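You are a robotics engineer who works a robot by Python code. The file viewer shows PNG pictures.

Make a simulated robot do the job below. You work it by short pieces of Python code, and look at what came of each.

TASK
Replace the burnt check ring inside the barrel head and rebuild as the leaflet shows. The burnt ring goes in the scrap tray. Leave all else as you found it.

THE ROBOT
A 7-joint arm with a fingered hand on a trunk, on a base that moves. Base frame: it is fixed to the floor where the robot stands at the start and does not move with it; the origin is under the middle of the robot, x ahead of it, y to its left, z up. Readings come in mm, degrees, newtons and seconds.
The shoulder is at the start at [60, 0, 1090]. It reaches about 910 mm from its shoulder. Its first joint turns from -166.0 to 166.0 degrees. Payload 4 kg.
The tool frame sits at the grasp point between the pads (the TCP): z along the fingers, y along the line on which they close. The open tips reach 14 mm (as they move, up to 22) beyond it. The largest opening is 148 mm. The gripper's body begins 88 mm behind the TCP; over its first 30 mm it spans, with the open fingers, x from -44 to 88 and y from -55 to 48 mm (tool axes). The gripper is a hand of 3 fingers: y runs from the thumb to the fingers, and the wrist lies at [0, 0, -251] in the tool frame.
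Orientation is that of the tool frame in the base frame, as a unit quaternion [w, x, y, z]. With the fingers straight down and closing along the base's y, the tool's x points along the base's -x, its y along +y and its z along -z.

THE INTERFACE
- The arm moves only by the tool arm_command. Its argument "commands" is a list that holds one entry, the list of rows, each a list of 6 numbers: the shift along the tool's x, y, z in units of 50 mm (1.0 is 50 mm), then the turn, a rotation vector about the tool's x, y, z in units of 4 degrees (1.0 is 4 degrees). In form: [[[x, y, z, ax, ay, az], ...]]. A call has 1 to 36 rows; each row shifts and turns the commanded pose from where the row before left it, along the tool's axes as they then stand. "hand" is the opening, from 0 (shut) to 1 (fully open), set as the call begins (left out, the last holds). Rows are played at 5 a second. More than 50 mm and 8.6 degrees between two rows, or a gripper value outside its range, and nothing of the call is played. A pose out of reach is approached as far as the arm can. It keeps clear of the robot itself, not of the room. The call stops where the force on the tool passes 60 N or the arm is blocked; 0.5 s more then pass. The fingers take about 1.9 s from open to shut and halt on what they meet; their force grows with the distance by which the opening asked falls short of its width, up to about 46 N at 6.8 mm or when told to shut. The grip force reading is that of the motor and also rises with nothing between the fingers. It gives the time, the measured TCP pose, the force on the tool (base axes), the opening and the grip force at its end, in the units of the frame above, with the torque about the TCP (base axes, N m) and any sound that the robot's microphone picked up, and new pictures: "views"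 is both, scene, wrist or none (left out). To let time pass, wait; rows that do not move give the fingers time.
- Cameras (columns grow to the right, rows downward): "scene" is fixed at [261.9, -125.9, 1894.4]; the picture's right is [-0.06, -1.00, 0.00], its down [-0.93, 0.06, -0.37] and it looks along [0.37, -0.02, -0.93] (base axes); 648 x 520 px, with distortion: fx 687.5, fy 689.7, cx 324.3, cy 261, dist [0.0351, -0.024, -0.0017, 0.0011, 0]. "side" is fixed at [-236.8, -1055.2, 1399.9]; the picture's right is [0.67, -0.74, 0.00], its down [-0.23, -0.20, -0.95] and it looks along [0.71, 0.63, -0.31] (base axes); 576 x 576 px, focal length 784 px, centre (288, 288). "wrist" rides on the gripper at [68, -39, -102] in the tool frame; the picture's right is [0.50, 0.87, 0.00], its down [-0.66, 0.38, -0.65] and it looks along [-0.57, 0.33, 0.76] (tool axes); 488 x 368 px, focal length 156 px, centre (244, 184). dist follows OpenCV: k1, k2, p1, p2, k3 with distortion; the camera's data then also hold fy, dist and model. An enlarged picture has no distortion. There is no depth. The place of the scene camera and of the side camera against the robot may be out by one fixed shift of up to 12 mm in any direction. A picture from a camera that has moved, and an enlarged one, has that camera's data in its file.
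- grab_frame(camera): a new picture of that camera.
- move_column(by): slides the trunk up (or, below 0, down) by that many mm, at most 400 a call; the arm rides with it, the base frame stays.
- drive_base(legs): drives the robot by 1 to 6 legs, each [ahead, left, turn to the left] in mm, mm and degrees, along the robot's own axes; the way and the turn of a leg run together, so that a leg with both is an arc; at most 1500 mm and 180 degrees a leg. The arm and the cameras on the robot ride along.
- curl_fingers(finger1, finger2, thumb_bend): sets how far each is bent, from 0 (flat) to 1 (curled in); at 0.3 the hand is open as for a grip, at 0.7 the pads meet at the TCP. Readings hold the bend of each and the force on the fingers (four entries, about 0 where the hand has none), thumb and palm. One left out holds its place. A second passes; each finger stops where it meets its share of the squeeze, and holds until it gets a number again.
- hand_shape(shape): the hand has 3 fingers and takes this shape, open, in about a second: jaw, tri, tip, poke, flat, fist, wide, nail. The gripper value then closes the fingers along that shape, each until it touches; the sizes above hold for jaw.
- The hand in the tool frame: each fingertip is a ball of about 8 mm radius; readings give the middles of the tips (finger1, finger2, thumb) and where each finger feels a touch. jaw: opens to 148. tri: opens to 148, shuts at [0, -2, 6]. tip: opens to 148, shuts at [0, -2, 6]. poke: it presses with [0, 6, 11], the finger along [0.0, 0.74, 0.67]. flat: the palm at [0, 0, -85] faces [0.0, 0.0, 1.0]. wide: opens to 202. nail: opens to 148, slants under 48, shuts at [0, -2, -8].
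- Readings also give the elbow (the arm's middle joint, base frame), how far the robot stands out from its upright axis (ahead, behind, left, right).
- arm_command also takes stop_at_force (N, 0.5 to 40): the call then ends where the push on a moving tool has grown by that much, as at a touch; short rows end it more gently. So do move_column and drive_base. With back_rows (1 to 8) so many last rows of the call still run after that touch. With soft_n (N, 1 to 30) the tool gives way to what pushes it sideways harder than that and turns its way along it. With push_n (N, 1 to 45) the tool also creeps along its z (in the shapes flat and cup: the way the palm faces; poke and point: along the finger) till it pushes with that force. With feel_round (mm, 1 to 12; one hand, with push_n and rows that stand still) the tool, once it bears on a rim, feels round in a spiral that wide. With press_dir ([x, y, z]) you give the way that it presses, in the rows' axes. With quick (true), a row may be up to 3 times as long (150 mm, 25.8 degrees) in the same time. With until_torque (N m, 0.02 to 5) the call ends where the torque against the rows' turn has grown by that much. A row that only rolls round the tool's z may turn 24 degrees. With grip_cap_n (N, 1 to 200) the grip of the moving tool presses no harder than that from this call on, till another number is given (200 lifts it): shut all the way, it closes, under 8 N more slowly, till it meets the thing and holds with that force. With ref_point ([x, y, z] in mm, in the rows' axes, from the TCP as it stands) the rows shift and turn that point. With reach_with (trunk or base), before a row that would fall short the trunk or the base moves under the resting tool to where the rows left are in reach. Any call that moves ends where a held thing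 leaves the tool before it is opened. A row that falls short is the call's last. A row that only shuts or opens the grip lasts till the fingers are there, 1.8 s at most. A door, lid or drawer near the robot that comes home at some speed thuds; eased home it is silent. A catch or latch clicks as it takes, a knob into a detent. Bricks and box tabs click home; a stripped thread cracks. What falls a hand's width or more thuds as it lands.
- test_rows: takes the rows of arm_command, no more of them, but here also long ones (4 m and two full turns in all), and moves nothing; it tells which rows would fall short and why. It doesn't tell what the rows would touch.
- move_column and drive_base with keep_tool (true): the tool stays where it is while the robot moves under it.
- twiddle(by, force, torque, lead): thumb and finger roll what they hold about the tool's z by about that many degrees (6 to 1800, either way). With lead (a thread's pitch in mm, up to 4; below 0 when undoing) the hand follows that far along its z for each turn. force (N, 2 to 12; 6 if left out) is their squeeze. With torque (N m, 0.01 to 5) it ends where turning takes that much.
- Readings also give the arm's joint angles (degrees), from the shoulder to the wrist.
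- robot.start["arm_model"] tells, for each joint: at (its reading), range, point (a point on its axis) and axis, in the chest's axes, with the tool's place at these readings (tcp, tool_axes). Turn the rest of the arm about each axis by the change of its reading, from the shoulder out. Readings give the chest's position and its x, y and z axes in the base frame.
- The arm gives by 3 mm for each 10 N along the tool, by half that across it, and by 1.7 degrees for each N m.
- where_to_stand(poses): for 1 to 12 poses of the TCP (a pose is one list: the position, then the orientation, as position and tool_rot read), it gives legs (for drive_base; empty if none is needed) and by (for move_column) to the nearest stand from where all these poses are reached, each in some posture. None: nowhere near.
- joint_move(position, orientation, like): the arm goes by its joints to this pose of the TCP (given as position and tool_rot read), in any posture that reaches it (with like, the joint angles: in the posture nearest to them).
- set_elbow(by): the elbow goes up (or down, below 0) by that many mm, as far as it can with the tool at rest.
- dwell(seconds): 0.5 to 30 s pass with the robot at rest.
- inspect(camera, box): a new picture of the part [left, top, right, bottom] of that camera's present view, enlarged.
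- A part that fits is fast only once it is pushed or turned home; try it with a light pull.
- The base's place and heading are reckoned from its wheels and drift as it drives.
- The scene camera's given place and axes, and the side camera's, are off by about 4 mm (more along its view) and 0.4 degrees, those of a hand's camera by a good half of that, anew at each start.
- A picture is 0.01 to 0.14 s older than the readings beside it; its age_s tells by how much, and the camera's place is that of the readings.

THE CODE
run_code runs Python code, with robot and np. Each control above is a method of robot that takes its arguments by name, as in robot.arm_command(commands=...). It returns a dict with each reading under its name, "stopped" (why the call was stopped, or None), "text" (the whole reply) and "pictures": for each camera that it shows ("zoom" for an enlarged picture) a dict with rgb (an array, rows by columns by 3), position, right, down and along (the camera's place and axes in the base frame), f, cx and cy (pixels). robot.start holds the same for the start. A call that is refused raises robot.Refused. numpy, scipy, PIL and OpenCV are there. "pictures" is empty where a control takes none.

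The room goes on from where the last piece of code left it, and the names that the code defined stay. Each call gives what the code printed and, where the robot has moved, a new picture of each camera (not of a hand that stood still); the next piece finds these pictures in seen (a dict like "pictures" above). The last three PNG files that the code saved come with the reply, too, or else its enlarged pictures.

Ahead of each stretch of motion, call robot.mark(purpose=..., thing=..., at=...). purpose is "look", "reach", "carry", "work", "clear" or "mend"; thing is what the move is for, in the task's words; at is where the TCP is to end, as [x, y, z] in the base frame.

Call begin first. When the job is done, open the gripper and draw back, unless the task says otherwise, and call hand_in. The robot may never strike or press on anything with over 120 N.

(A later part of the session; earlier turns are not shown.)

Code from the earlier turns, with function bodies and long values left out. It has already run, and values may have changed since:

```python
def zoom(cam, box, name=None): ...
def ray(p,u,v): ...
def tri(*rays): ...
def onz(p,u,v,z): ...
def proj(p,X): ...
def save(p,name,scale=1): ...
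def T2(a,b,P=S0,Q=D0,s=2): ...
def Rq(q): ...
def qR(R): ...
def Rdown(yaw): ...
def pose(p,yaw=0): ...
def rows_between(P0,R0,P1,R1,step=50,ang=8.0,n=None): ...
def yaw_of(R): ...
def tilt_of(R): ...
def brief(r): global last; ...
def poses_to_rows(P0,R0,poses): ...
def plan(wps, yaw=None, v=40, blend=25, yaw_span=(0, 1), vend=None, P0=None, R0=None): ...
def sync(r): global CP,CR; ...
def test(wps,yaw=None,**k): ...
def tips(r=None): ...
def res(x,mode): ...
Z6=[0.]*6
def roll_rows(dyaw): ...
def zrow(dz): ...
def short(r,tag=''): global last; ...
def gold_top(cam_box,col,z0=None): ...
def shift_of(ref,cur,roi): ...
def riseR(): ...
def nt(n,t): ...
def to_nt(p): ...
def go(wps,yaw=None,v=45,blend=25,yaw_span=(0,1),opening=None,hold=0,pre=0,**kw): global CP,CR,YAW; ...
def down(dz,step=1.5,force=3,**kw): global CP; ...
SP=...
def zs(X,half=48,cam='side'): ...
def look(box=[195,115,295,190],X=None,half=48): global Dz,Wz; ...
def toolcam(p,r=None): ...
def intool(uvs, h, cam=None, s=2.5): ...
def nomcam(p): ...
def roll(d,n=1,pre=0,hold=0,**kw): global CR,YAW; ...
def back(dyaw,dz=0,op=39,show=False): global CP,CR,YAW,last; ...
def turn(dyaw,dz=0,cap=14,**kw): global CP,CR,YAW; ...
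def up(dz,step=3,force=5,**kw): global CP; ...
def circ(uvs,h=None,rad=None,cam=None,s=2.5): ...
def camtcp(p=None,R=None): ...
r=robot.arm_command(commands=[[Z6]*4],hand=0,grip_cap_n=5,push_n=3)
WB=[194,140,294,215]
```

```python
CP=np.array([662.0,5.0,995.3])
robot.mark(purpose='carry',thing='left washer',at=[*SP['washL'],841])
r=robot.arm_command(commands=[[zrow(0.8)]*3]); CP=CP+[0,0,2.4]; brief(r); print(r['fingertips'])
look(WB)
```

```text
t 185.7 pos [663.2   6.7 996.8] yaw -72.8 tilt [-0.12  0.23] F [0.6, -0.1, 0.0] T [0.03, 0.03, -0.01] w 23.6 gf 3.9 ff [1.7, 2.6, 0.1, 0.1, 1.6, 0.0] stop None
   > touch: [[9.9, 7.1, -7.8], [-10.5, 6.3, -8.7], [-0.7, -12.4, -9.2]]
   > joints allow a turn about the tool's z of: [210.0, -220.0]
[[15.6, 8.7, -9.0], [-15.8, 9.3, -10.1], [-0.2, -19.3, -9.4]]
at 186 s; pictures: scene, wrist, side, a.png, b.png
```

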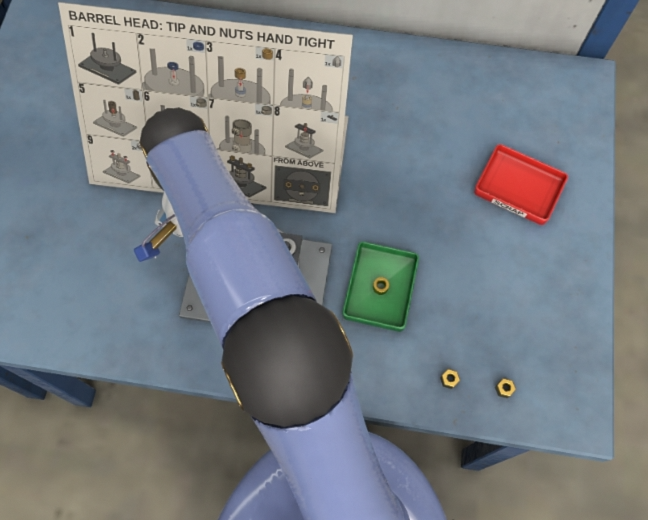

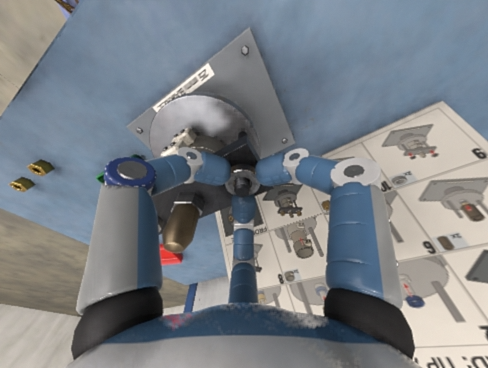

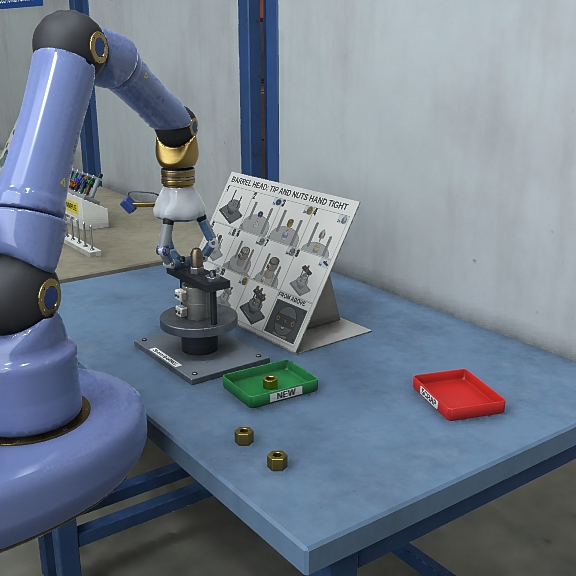

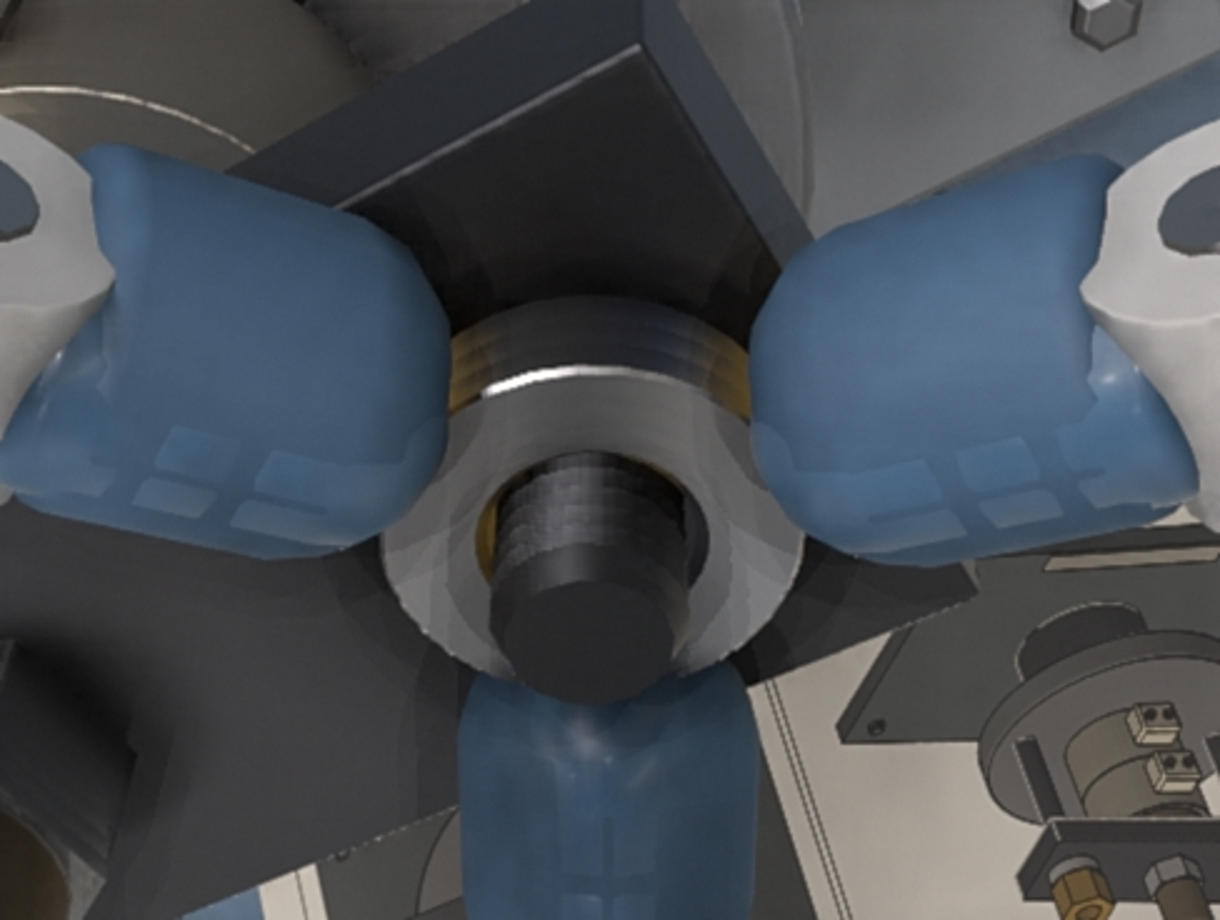

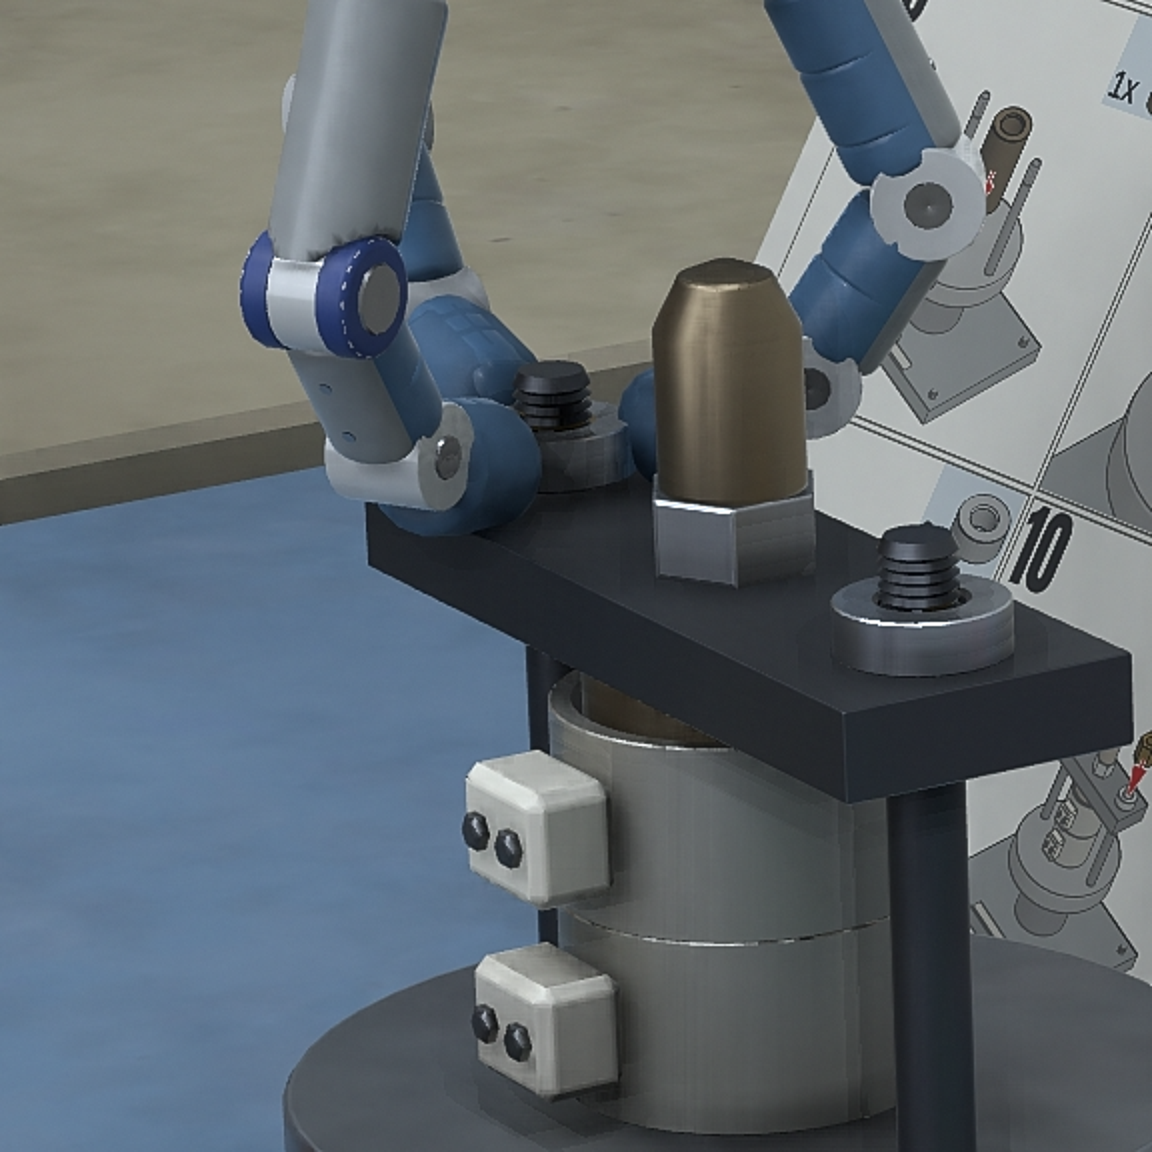

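```python
r=robot.arm_command(commands=[[zrow(3),zrow(5),zrow(7),zrow(7)]],grip_cap_n=6); CP=CP+[0,0,22]; brief(r); print(r['fingertips'])
look(WB)
```

```text
t 187.1 pos [ 661.6    4.6 1014.7] yaw -72.8 tilt [-0.12  0.23] F [-0.2, -0.2, 0.1] T [-0.04, -0.01, -0.01] w 16.3 gf 4.1 ff [0.0, 0.0, 0.0, 0.1, 0.0, 0.1] stop stopped in row 4: the held thing left the tool; the commanded pose is now the measured one
   > joints allow a turn about the tool's z of: [210.0, -220.0]
   > stopped in row 4: the held thing left the tool; the commanded pose is now the measured one
[[11.7, 7.6, -9.3], [-11.5, 7.1, -10.2], [-0.7, -16.1, -8.6]]
at 188 s; pictures: scene, wrist, side, a.png, b.png
```

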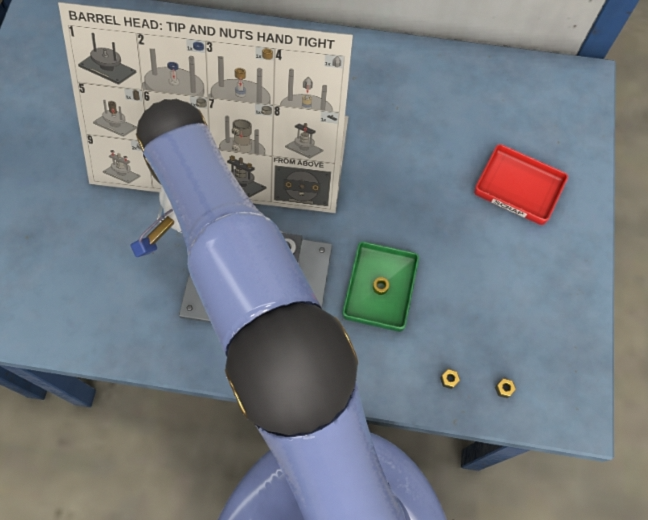

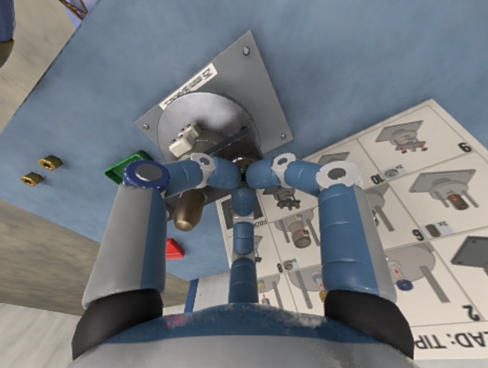

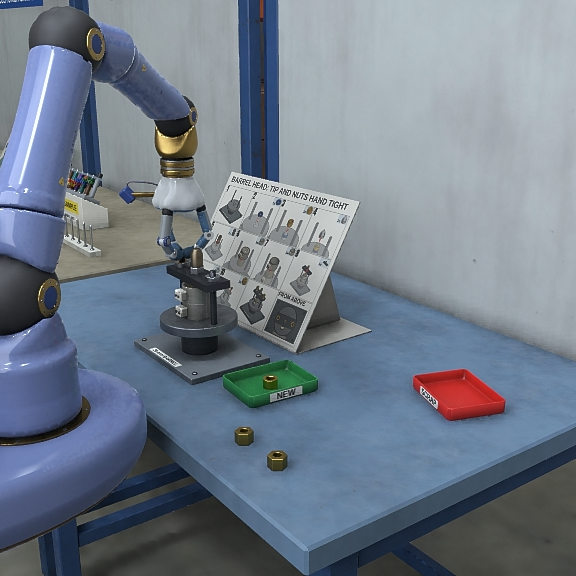

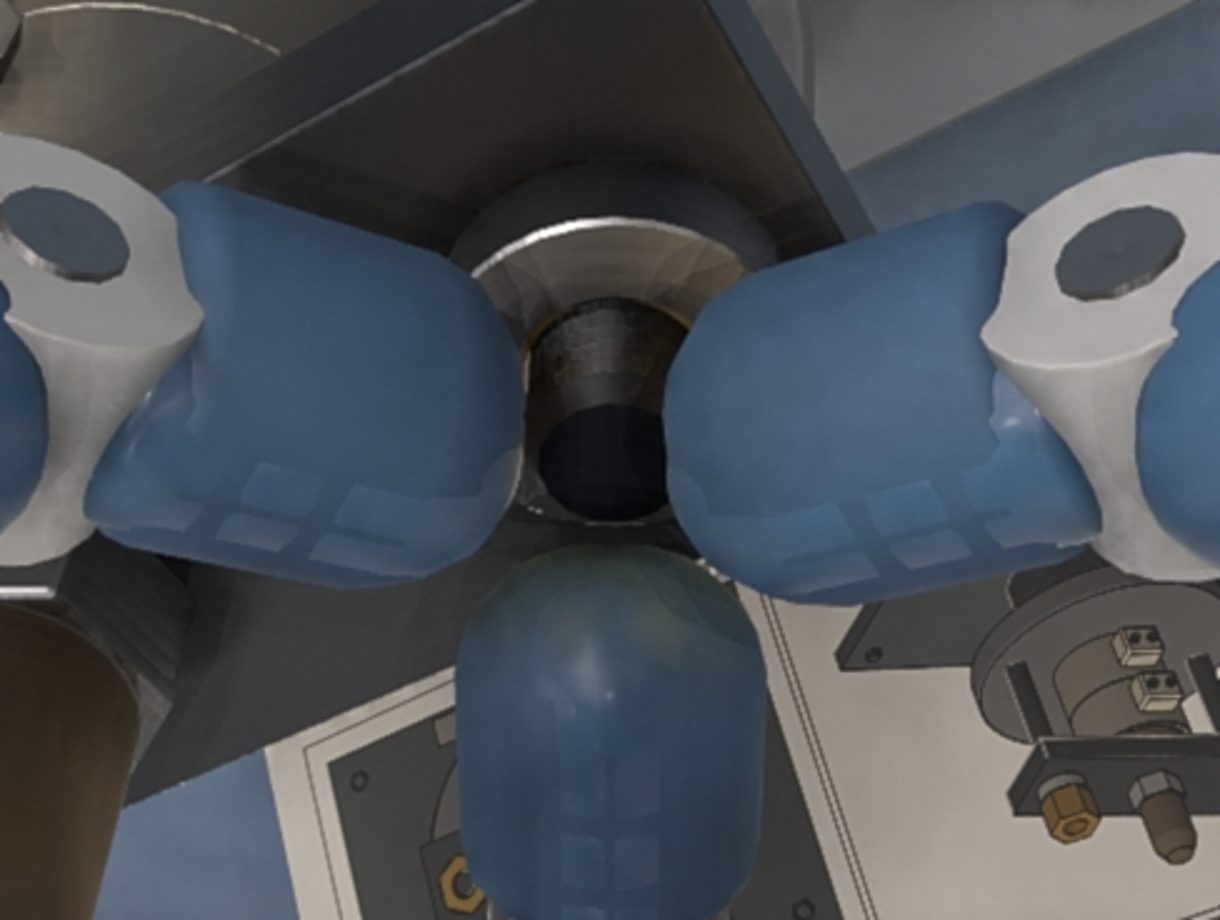

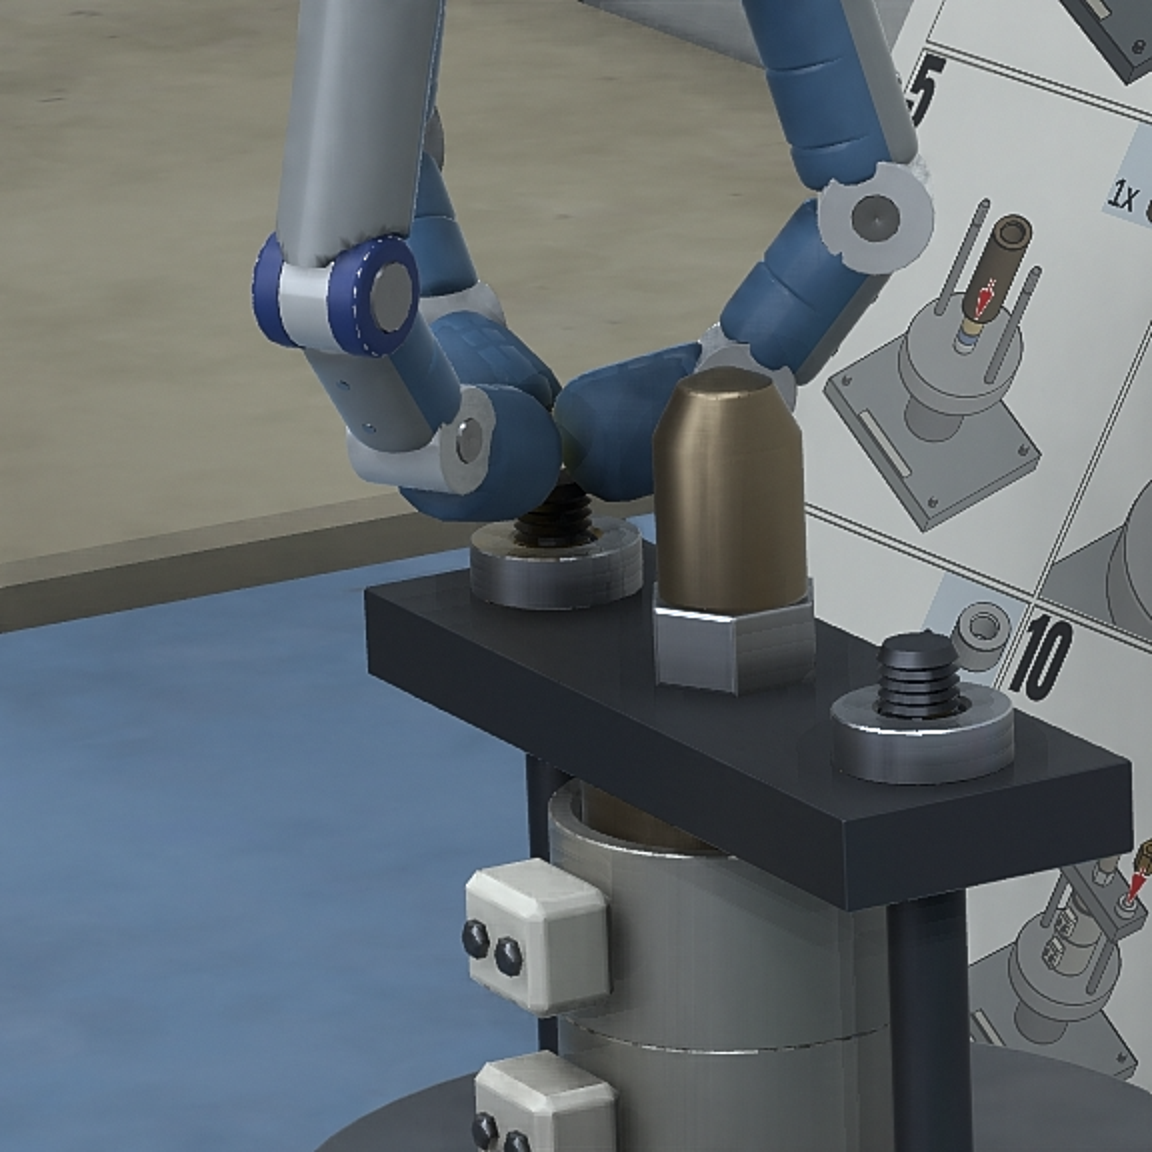

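```python
CP=np.array([661.9,4.8,1014.7])
robot.mark(purpose='mend',thing='left washer',at=[662.2,4.4,996])
r=go([[662.3,4.2,1000]],opening=35,pre=1,v=8)
r=down(6,step=1.2,force=2.5); print(r['fingertips'])
r=robot.arm_command(commands=[[Z6]*3],hand=0,grip_cap_n=10,push_n=3); brief(r); print(r['fingertips'])
look(WB)
```

```text
t 189.7 pos [662.7   4.4 998.6] yaw -72.8 tilt [-0.12  0.23] F [0.3, 0.2, -1.1] T [0.0, -0.04, 0.0] w 34.2 gf 0.0 ff [0.0, 0.1, 0.0, 0.0, 0.0, 0.0] stop None
   > joints allow a turn about the tool's z of: [210.0, -220.0]
   meas-cmd [ 0.4  0.2 -1.4] joints [-35.9, 24.3, -1.9, 96.2, 1.2, 59.5, 4.8]
t 191.2 pos [661.3   4.5 996.5] yaw -72.8 tilt [-0.02  0.16] F [0.4, -0.3, 0.5] T [0.03, 0.03, 0.03] w 35.0 gf 0.1 ff [0.1, 0.4, 0.0, 0.0, 0.5, 0.1] stop stopped in row 5: the force on the tool changed by as much as was asked; the commanded pose now lies on the row's line, as far along as the tool got
   > touch: [-, -, [-0.6, -26.2, 0.2]]
   > joints allow a turn about the tool's z of: [210.0, -220.0]
   > stopped in row 5: the force on the tool changed by as much as was asked; the commanded pose now lies on the row's line, as far along as the tool got
[[22.0, 13.4, -7.4], [-21.8, 12.2, -8.1], [-0.4, -26.1, -8.4]]
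t 192.7 pos [662.2   5.5 994.9] yaw -72.6 tilt [0.02 0.41] F [1.5, 1.7, 2.0] T [0.09, 0.0, 0.02] w 23.5 gf 10.1 ff [9.6, 8.1, 0.0, 0.1, 5.5, 0.1] stop None
   > mean force: [1.2, 1.09, 2.79]
   > touch: [[11.4, 12.1, -1.4], [-11.2, 5.9, -9.0], [-2.3, -12.1, -8.2]]
   > joints allow a turn about the tool's z of: [210.0, -220.0]
[[18.6, 9.7, -7.8], [-16.4, 8.1, -9.3], [0.2, -18.5, -8.6]]
at 193 s; pictures: scene, wrist, side, a.png, b.png
```

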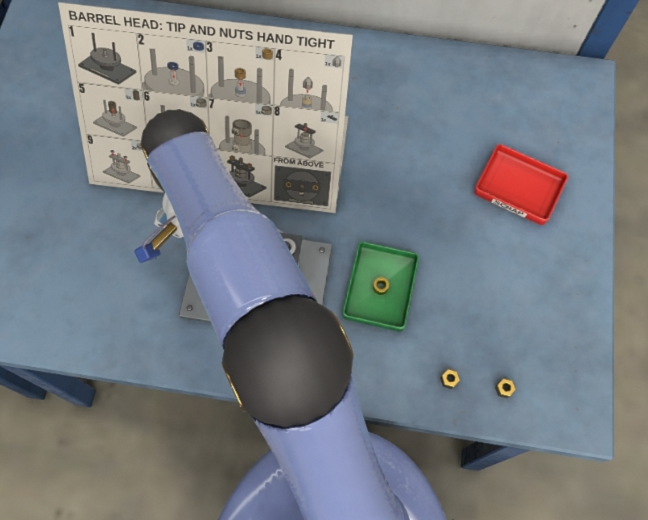

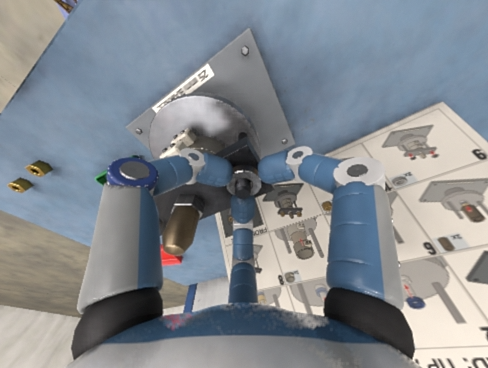

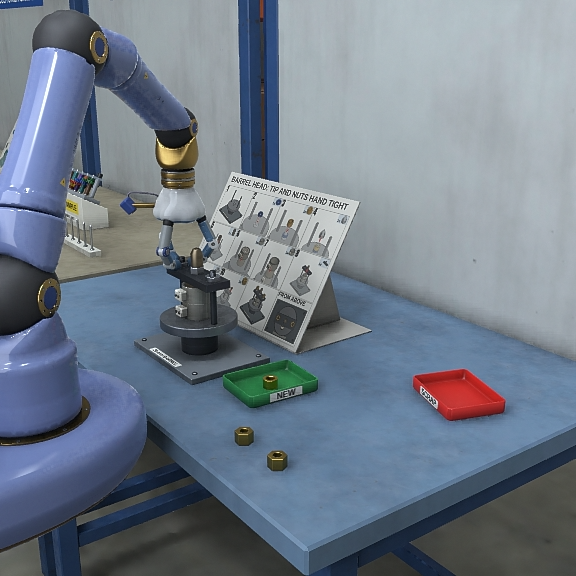

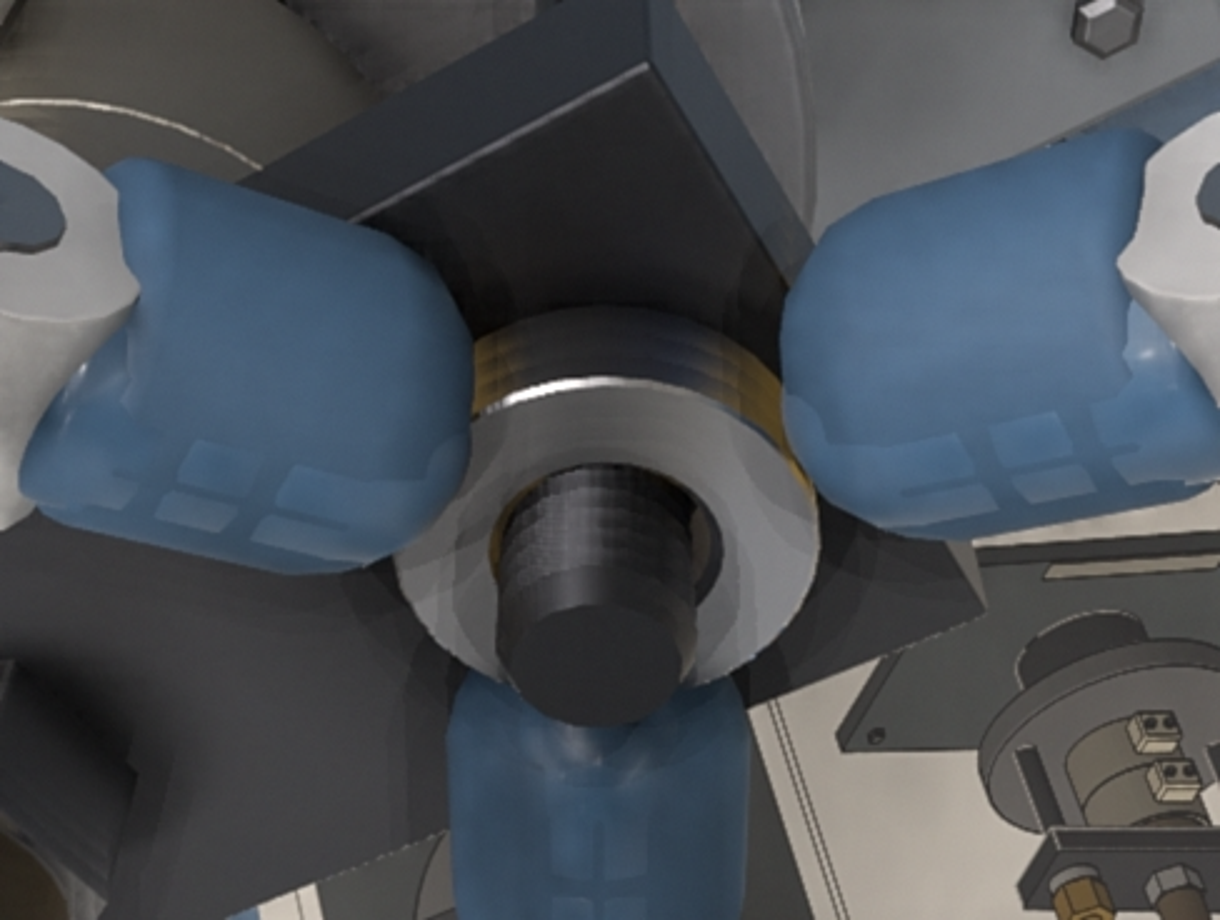

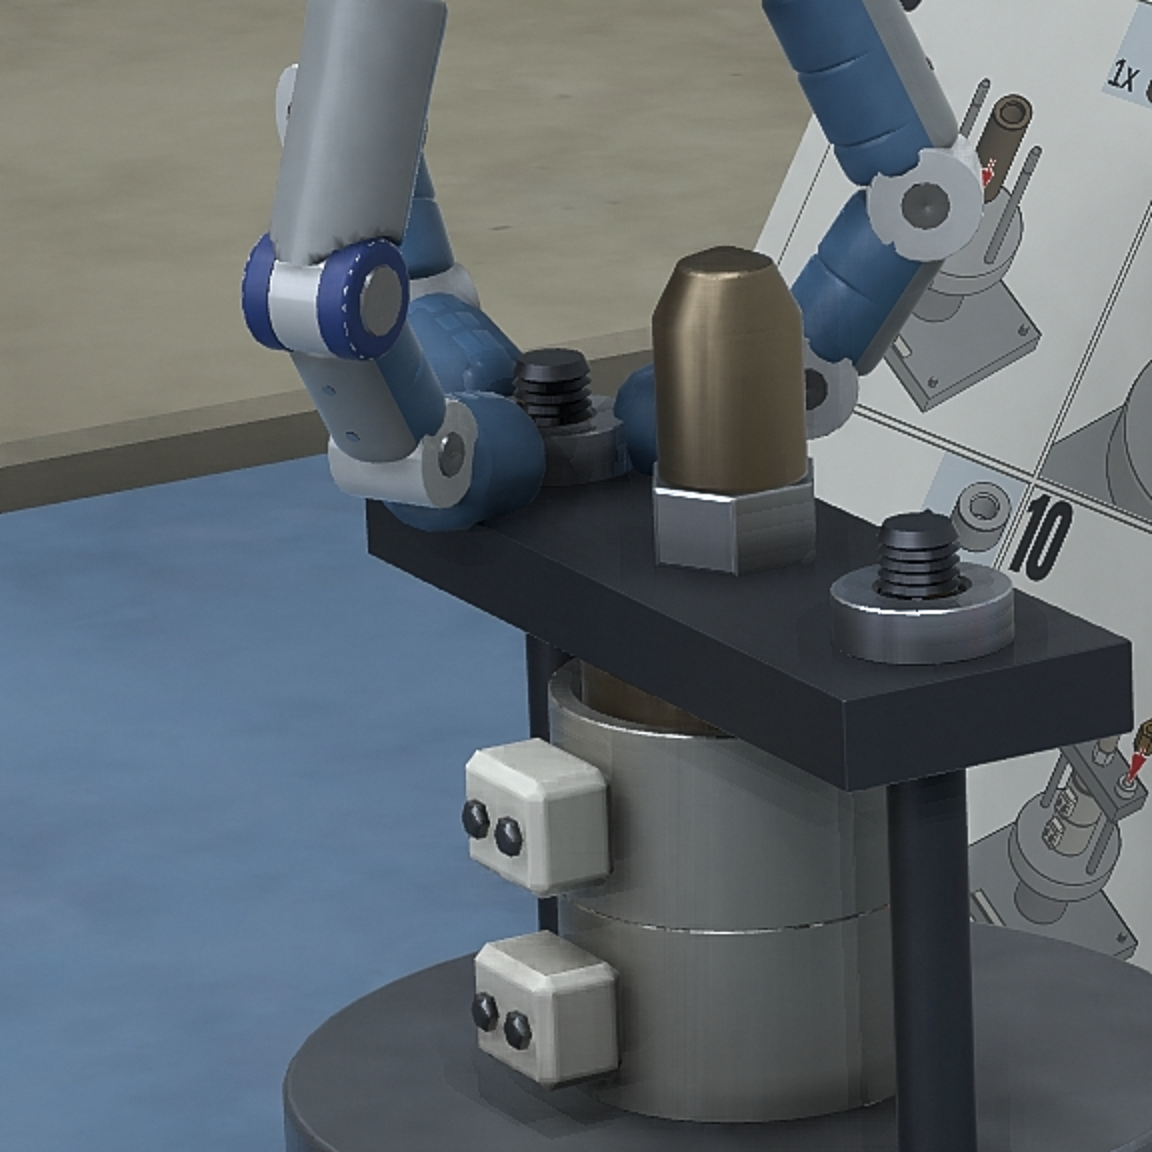

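```python
CP=np.array([662.3,4.6,995.0])
r=robot.arm_command(commands=[[zrow(0.7)]*3]); CP=CP+[0,0,2.1]; brief(r); print(r['fingertips'])
look(WB)
```

```text
t 193.4 pos [662.4   5.2 995.4] yaw -72.6 tilt [-0.05  0.32] F [0.1, 2.8, -0.5] T [0.06, -0.02, 0.05] w 23.2 gf 10.7 ff [9.5, 6.5, 0.0, 0.0, 5.3, 0.1] stop None
   > touch: [[12.0, 11.8, -0.3], [-10.8, 6.4, -8.9], [-1.0, -12.0, -8.2]]
   > joints allow a turn about the tool's z of: [210.0, -220.0]
[[19.5, 9.5, -8.4], [-16.4, 8.1, -9.3], [0.2, -18.5, -8.6]]
at 193 s; pictures: scene, wrist, side, a.png, b.png
```

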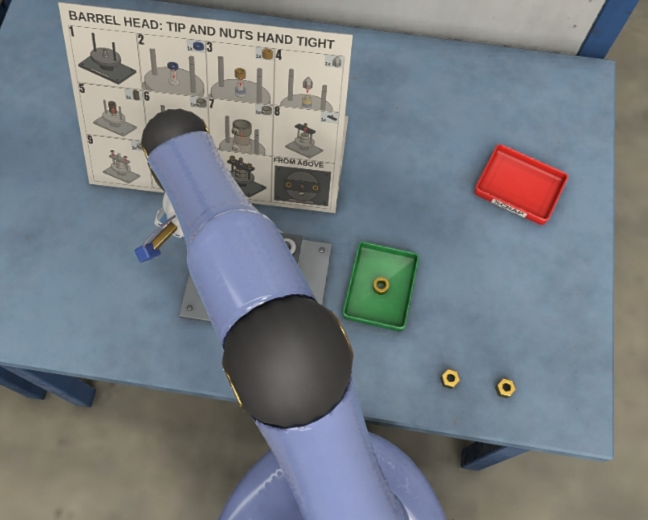

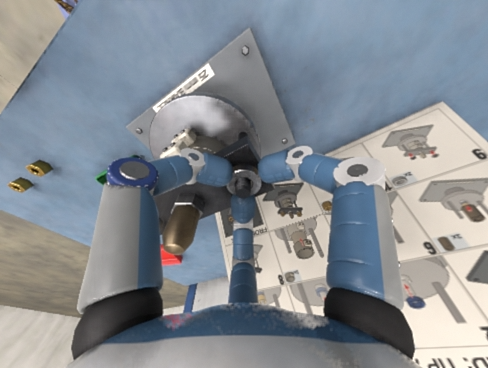

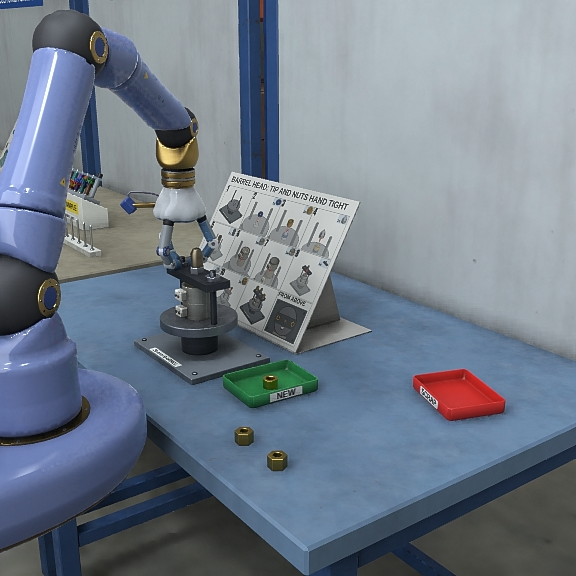

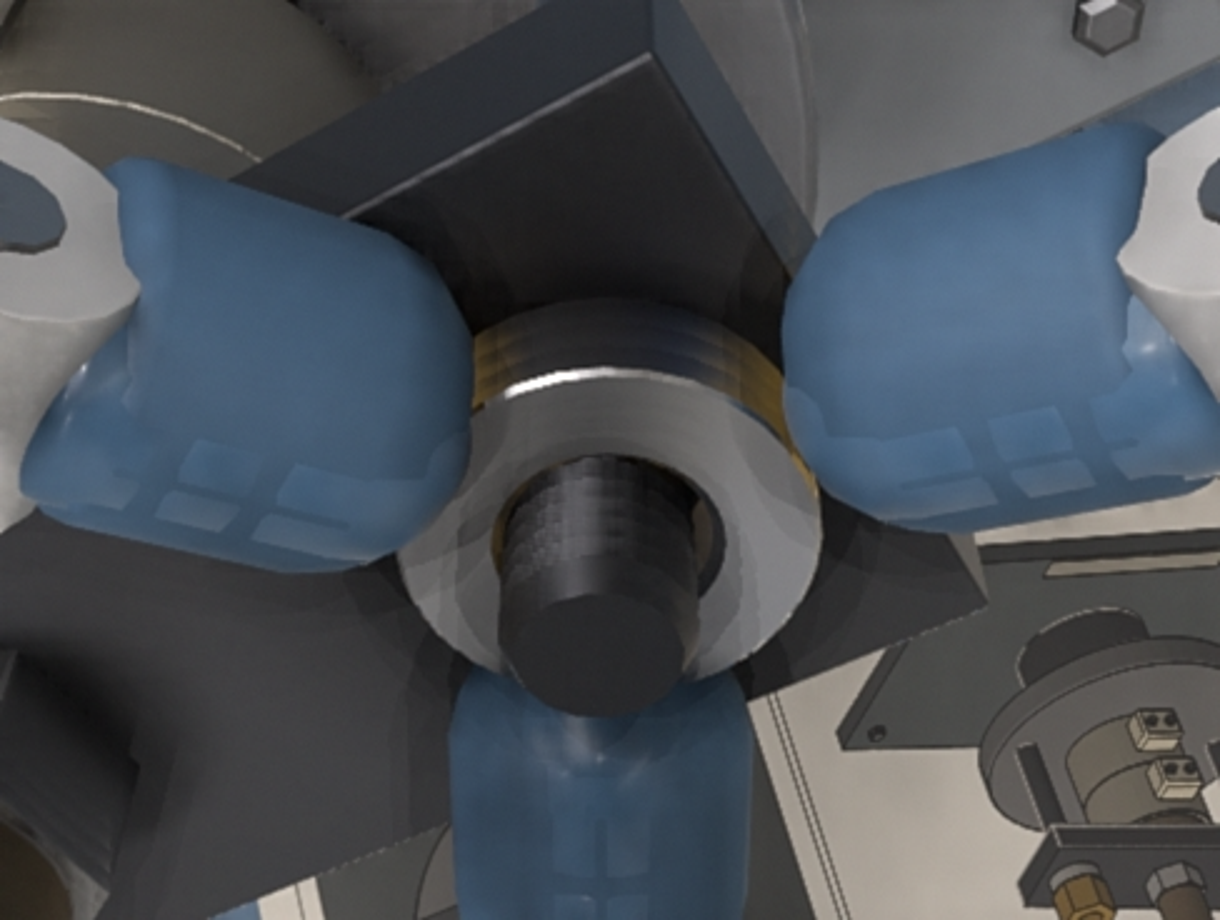

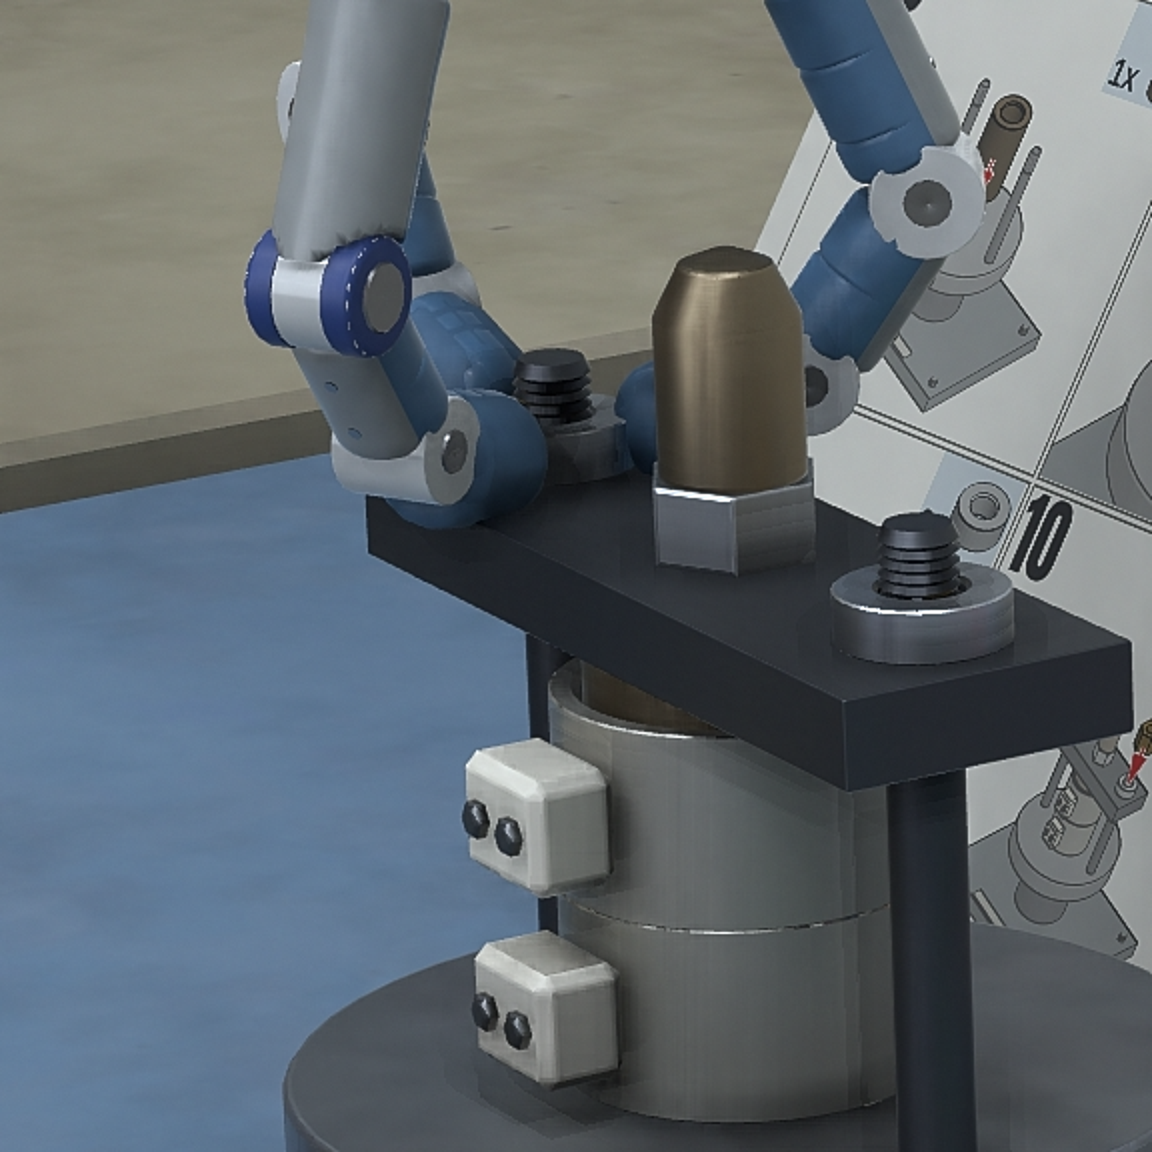

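```python
r=robot.arm_command(commands=[[zrow(0.6)]*2+[Z6]],grip_cap_n=5); CP=CP+[0,0,1.2]; brief(r); print(r['fingertips'])
look(WB)
```

```text
t 194.5 pos [662.1   5.2 998.2] yaw -72.8 tilt [-0.02  0.16] F [0.0, -0.7, 0.5] T [0.02, 0.0, 0.0] w 22.6 gf 4.8 ff [3.2, 3.9, 0.1, 0.0, 3.1, 0.1] stop None
   > touch: [[10.6, 8.2, -7.9], [-9.7, 6.1, -8.7], [-1.4, -11.9, -8.7]]
   > joints allow a turn about the tool's z of: [210.0, -220.0]
[[16.9, 8.6, -7.8], [-15.0, 9.1, -8.6], [0.2, -18.5, -8.6]]
at 194 s; pictures: scene, wrist, side, a.png, b.png
```

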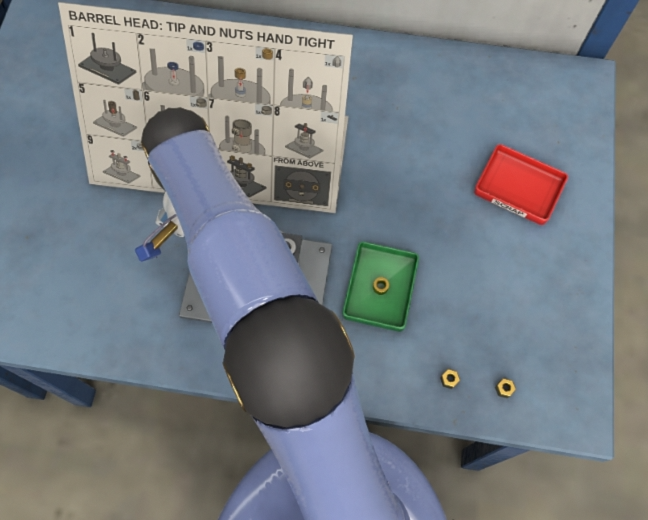

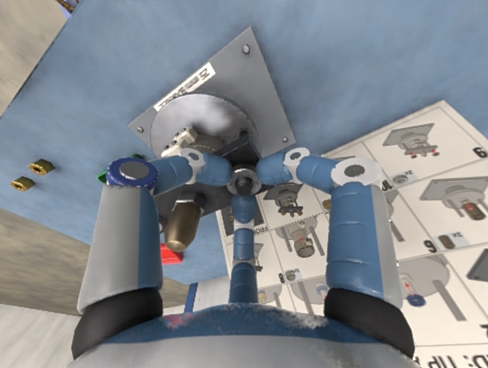

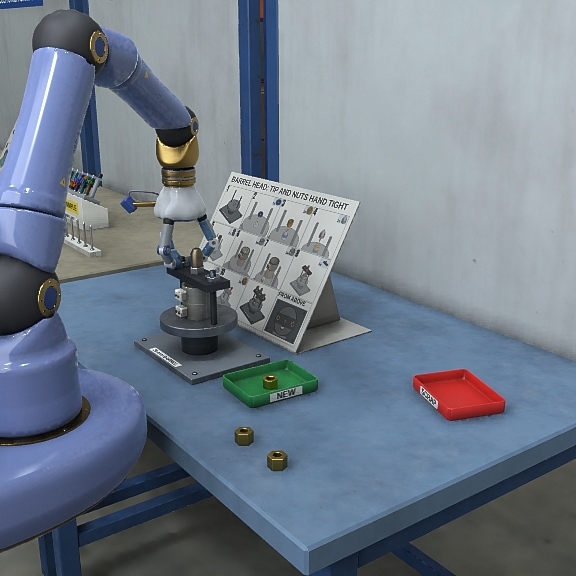

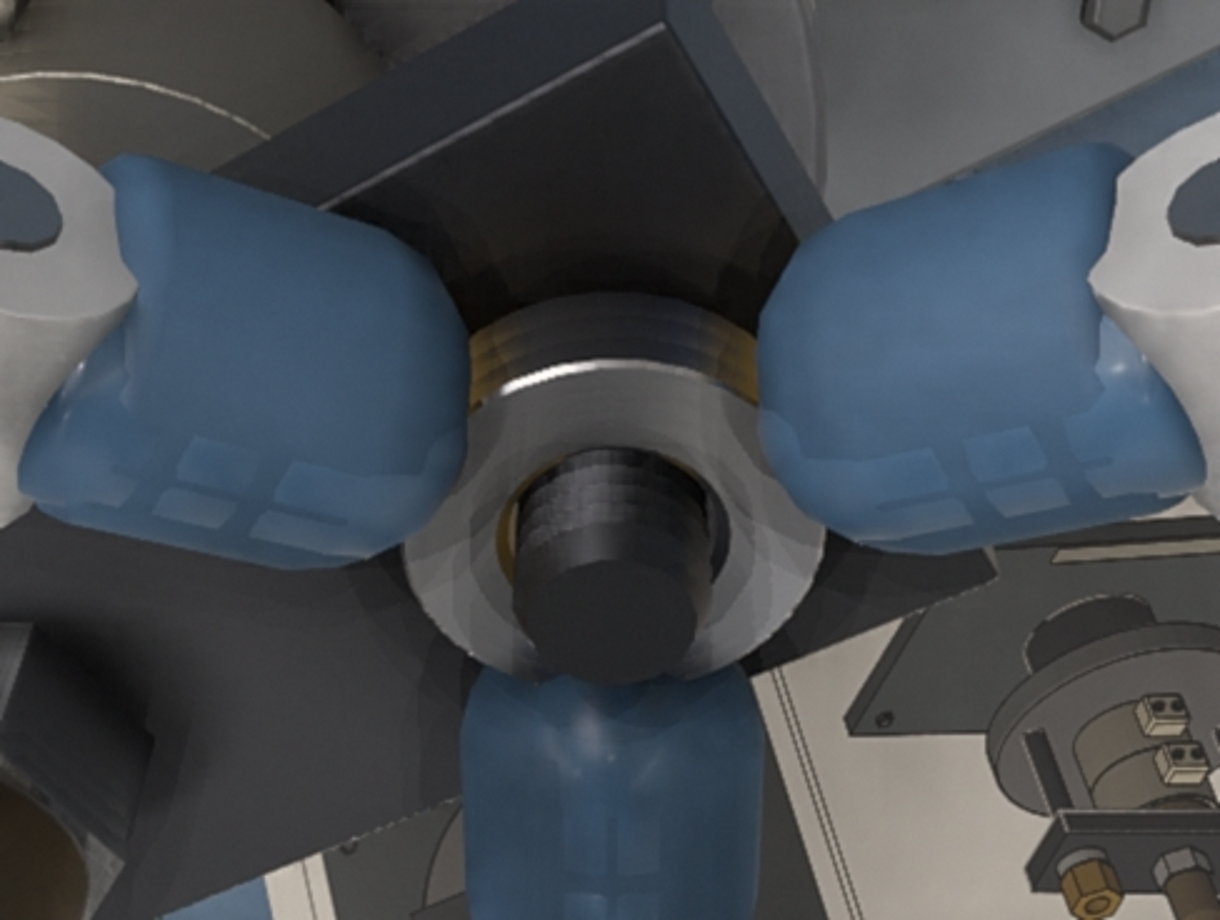

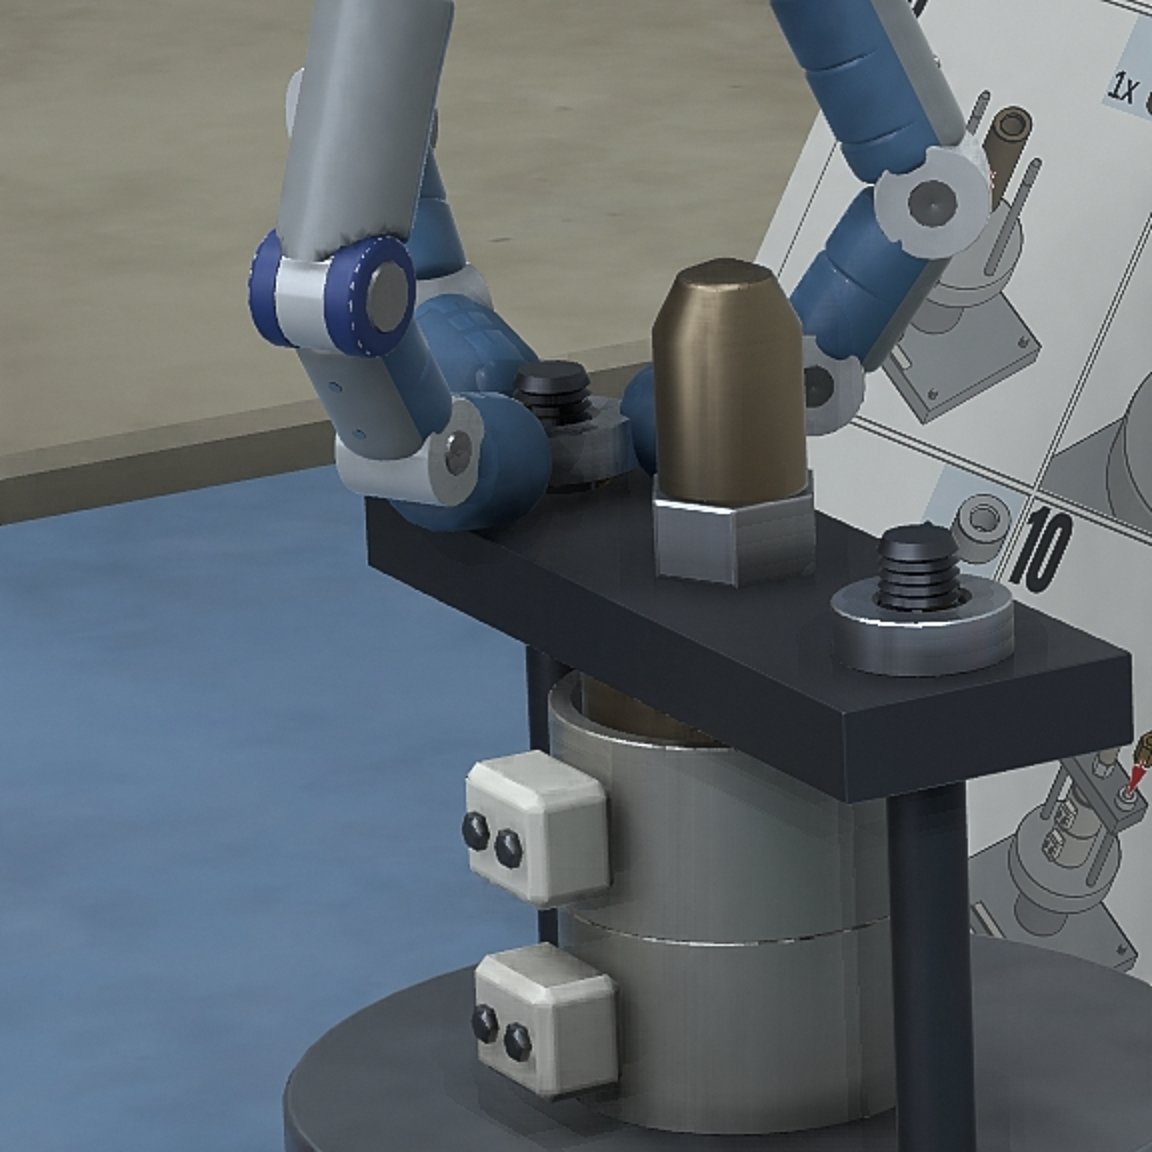

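```python
def touches(r):
    return [t for t in r.get('touch',[])] if 'touch' in r else None
for k in range(4):
    r=robot.arm_command(commands=[[zrow(1.5)]*3],**({'grip_cap_n':10} if k==0 else {})); CP=CP+[0,0,4.5]; short(r); print('   ',r.get('touch'),r['fingertips'])
    if r['stopped']: break
    try:
        if np.mean([t[2] for t in r['touch']])>-7: break
    except Exception as e: print(e); break
look(WB)
```

```text
t 195.4 [ 662.7    4.3 1001.6] yaw -72.8 F [-0.3, 0.5, 0.0] T [0.02, 0.01, -0.01] w 22.7 gf 9.7 ff [5.5, 6.9, 0.0, 0.0, 6.1, 0.1]  
    [[9.9, 6.5, -8.2], [-11.4, 5.7, -8.6], [-1.9, -13.2, -8.1]] [[16.1, 9.0, -9.1], [-16.2, 8.0, -8.9], [0.2, -18.5, -8.6]]
 t 196.4 [ 661.6    4.5 1006.4] yaw -72.8 F [1.5, -0.2, -0.4] T [-0.01, -0.02, -0.06] w 22.7 gf 9.7 ff [5.6, 7.2, 0.0, 0.0, 5.6, 0.0]  
    [[10.9, 6.7, -9.0], [-10.1, 4.9, -7.2], [-0.7, -12.5, -9.5]] [[16.1, 9.0, -9.1], [-16.2, 8.0, -8.9], [0.2, -18.5, -8.6]]
 t 197.3 [ 661.8    4.5 1010.4] yaw -72.6 F [3.0, 2.3, -1.4] T [0.0, 0.0, -0.01] w 22.2 gf 10.4 ff [5.9, 8.0, 0.0, 0.0, 5.4, 0.0]  
    [[11.8, 7.3, -8.2], [-11.2, 4.6, -7.4], [-2.4, -13.5, -8.6]] [[16.1, 9.0, -9.1], [-16.2, 8.0, -8.9], [0.2, -18.5, -8.6]]
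 t 198.2 [ 660.7    4.8 1014.8] yaw -72.8 F [0.5, -0.4, -0.4] T [0.0, -0.02, 0.02] w 22.2 gf 10.4 ff [5.4, 8.0, 0.1, 0.0, 7.1, 0.0]  
    [[11.2, 7.3, -9.6], [-10.6, 4.6, -8.2], [-2.3, -13.1, -8.2]] [[16.1, 9.0, -9.1], [-16.2, 8.0, -8.9], [0.2, -18.5, -8.6]]
at 198 s; pictures: scene, wrist, side, a.png, b.png
```

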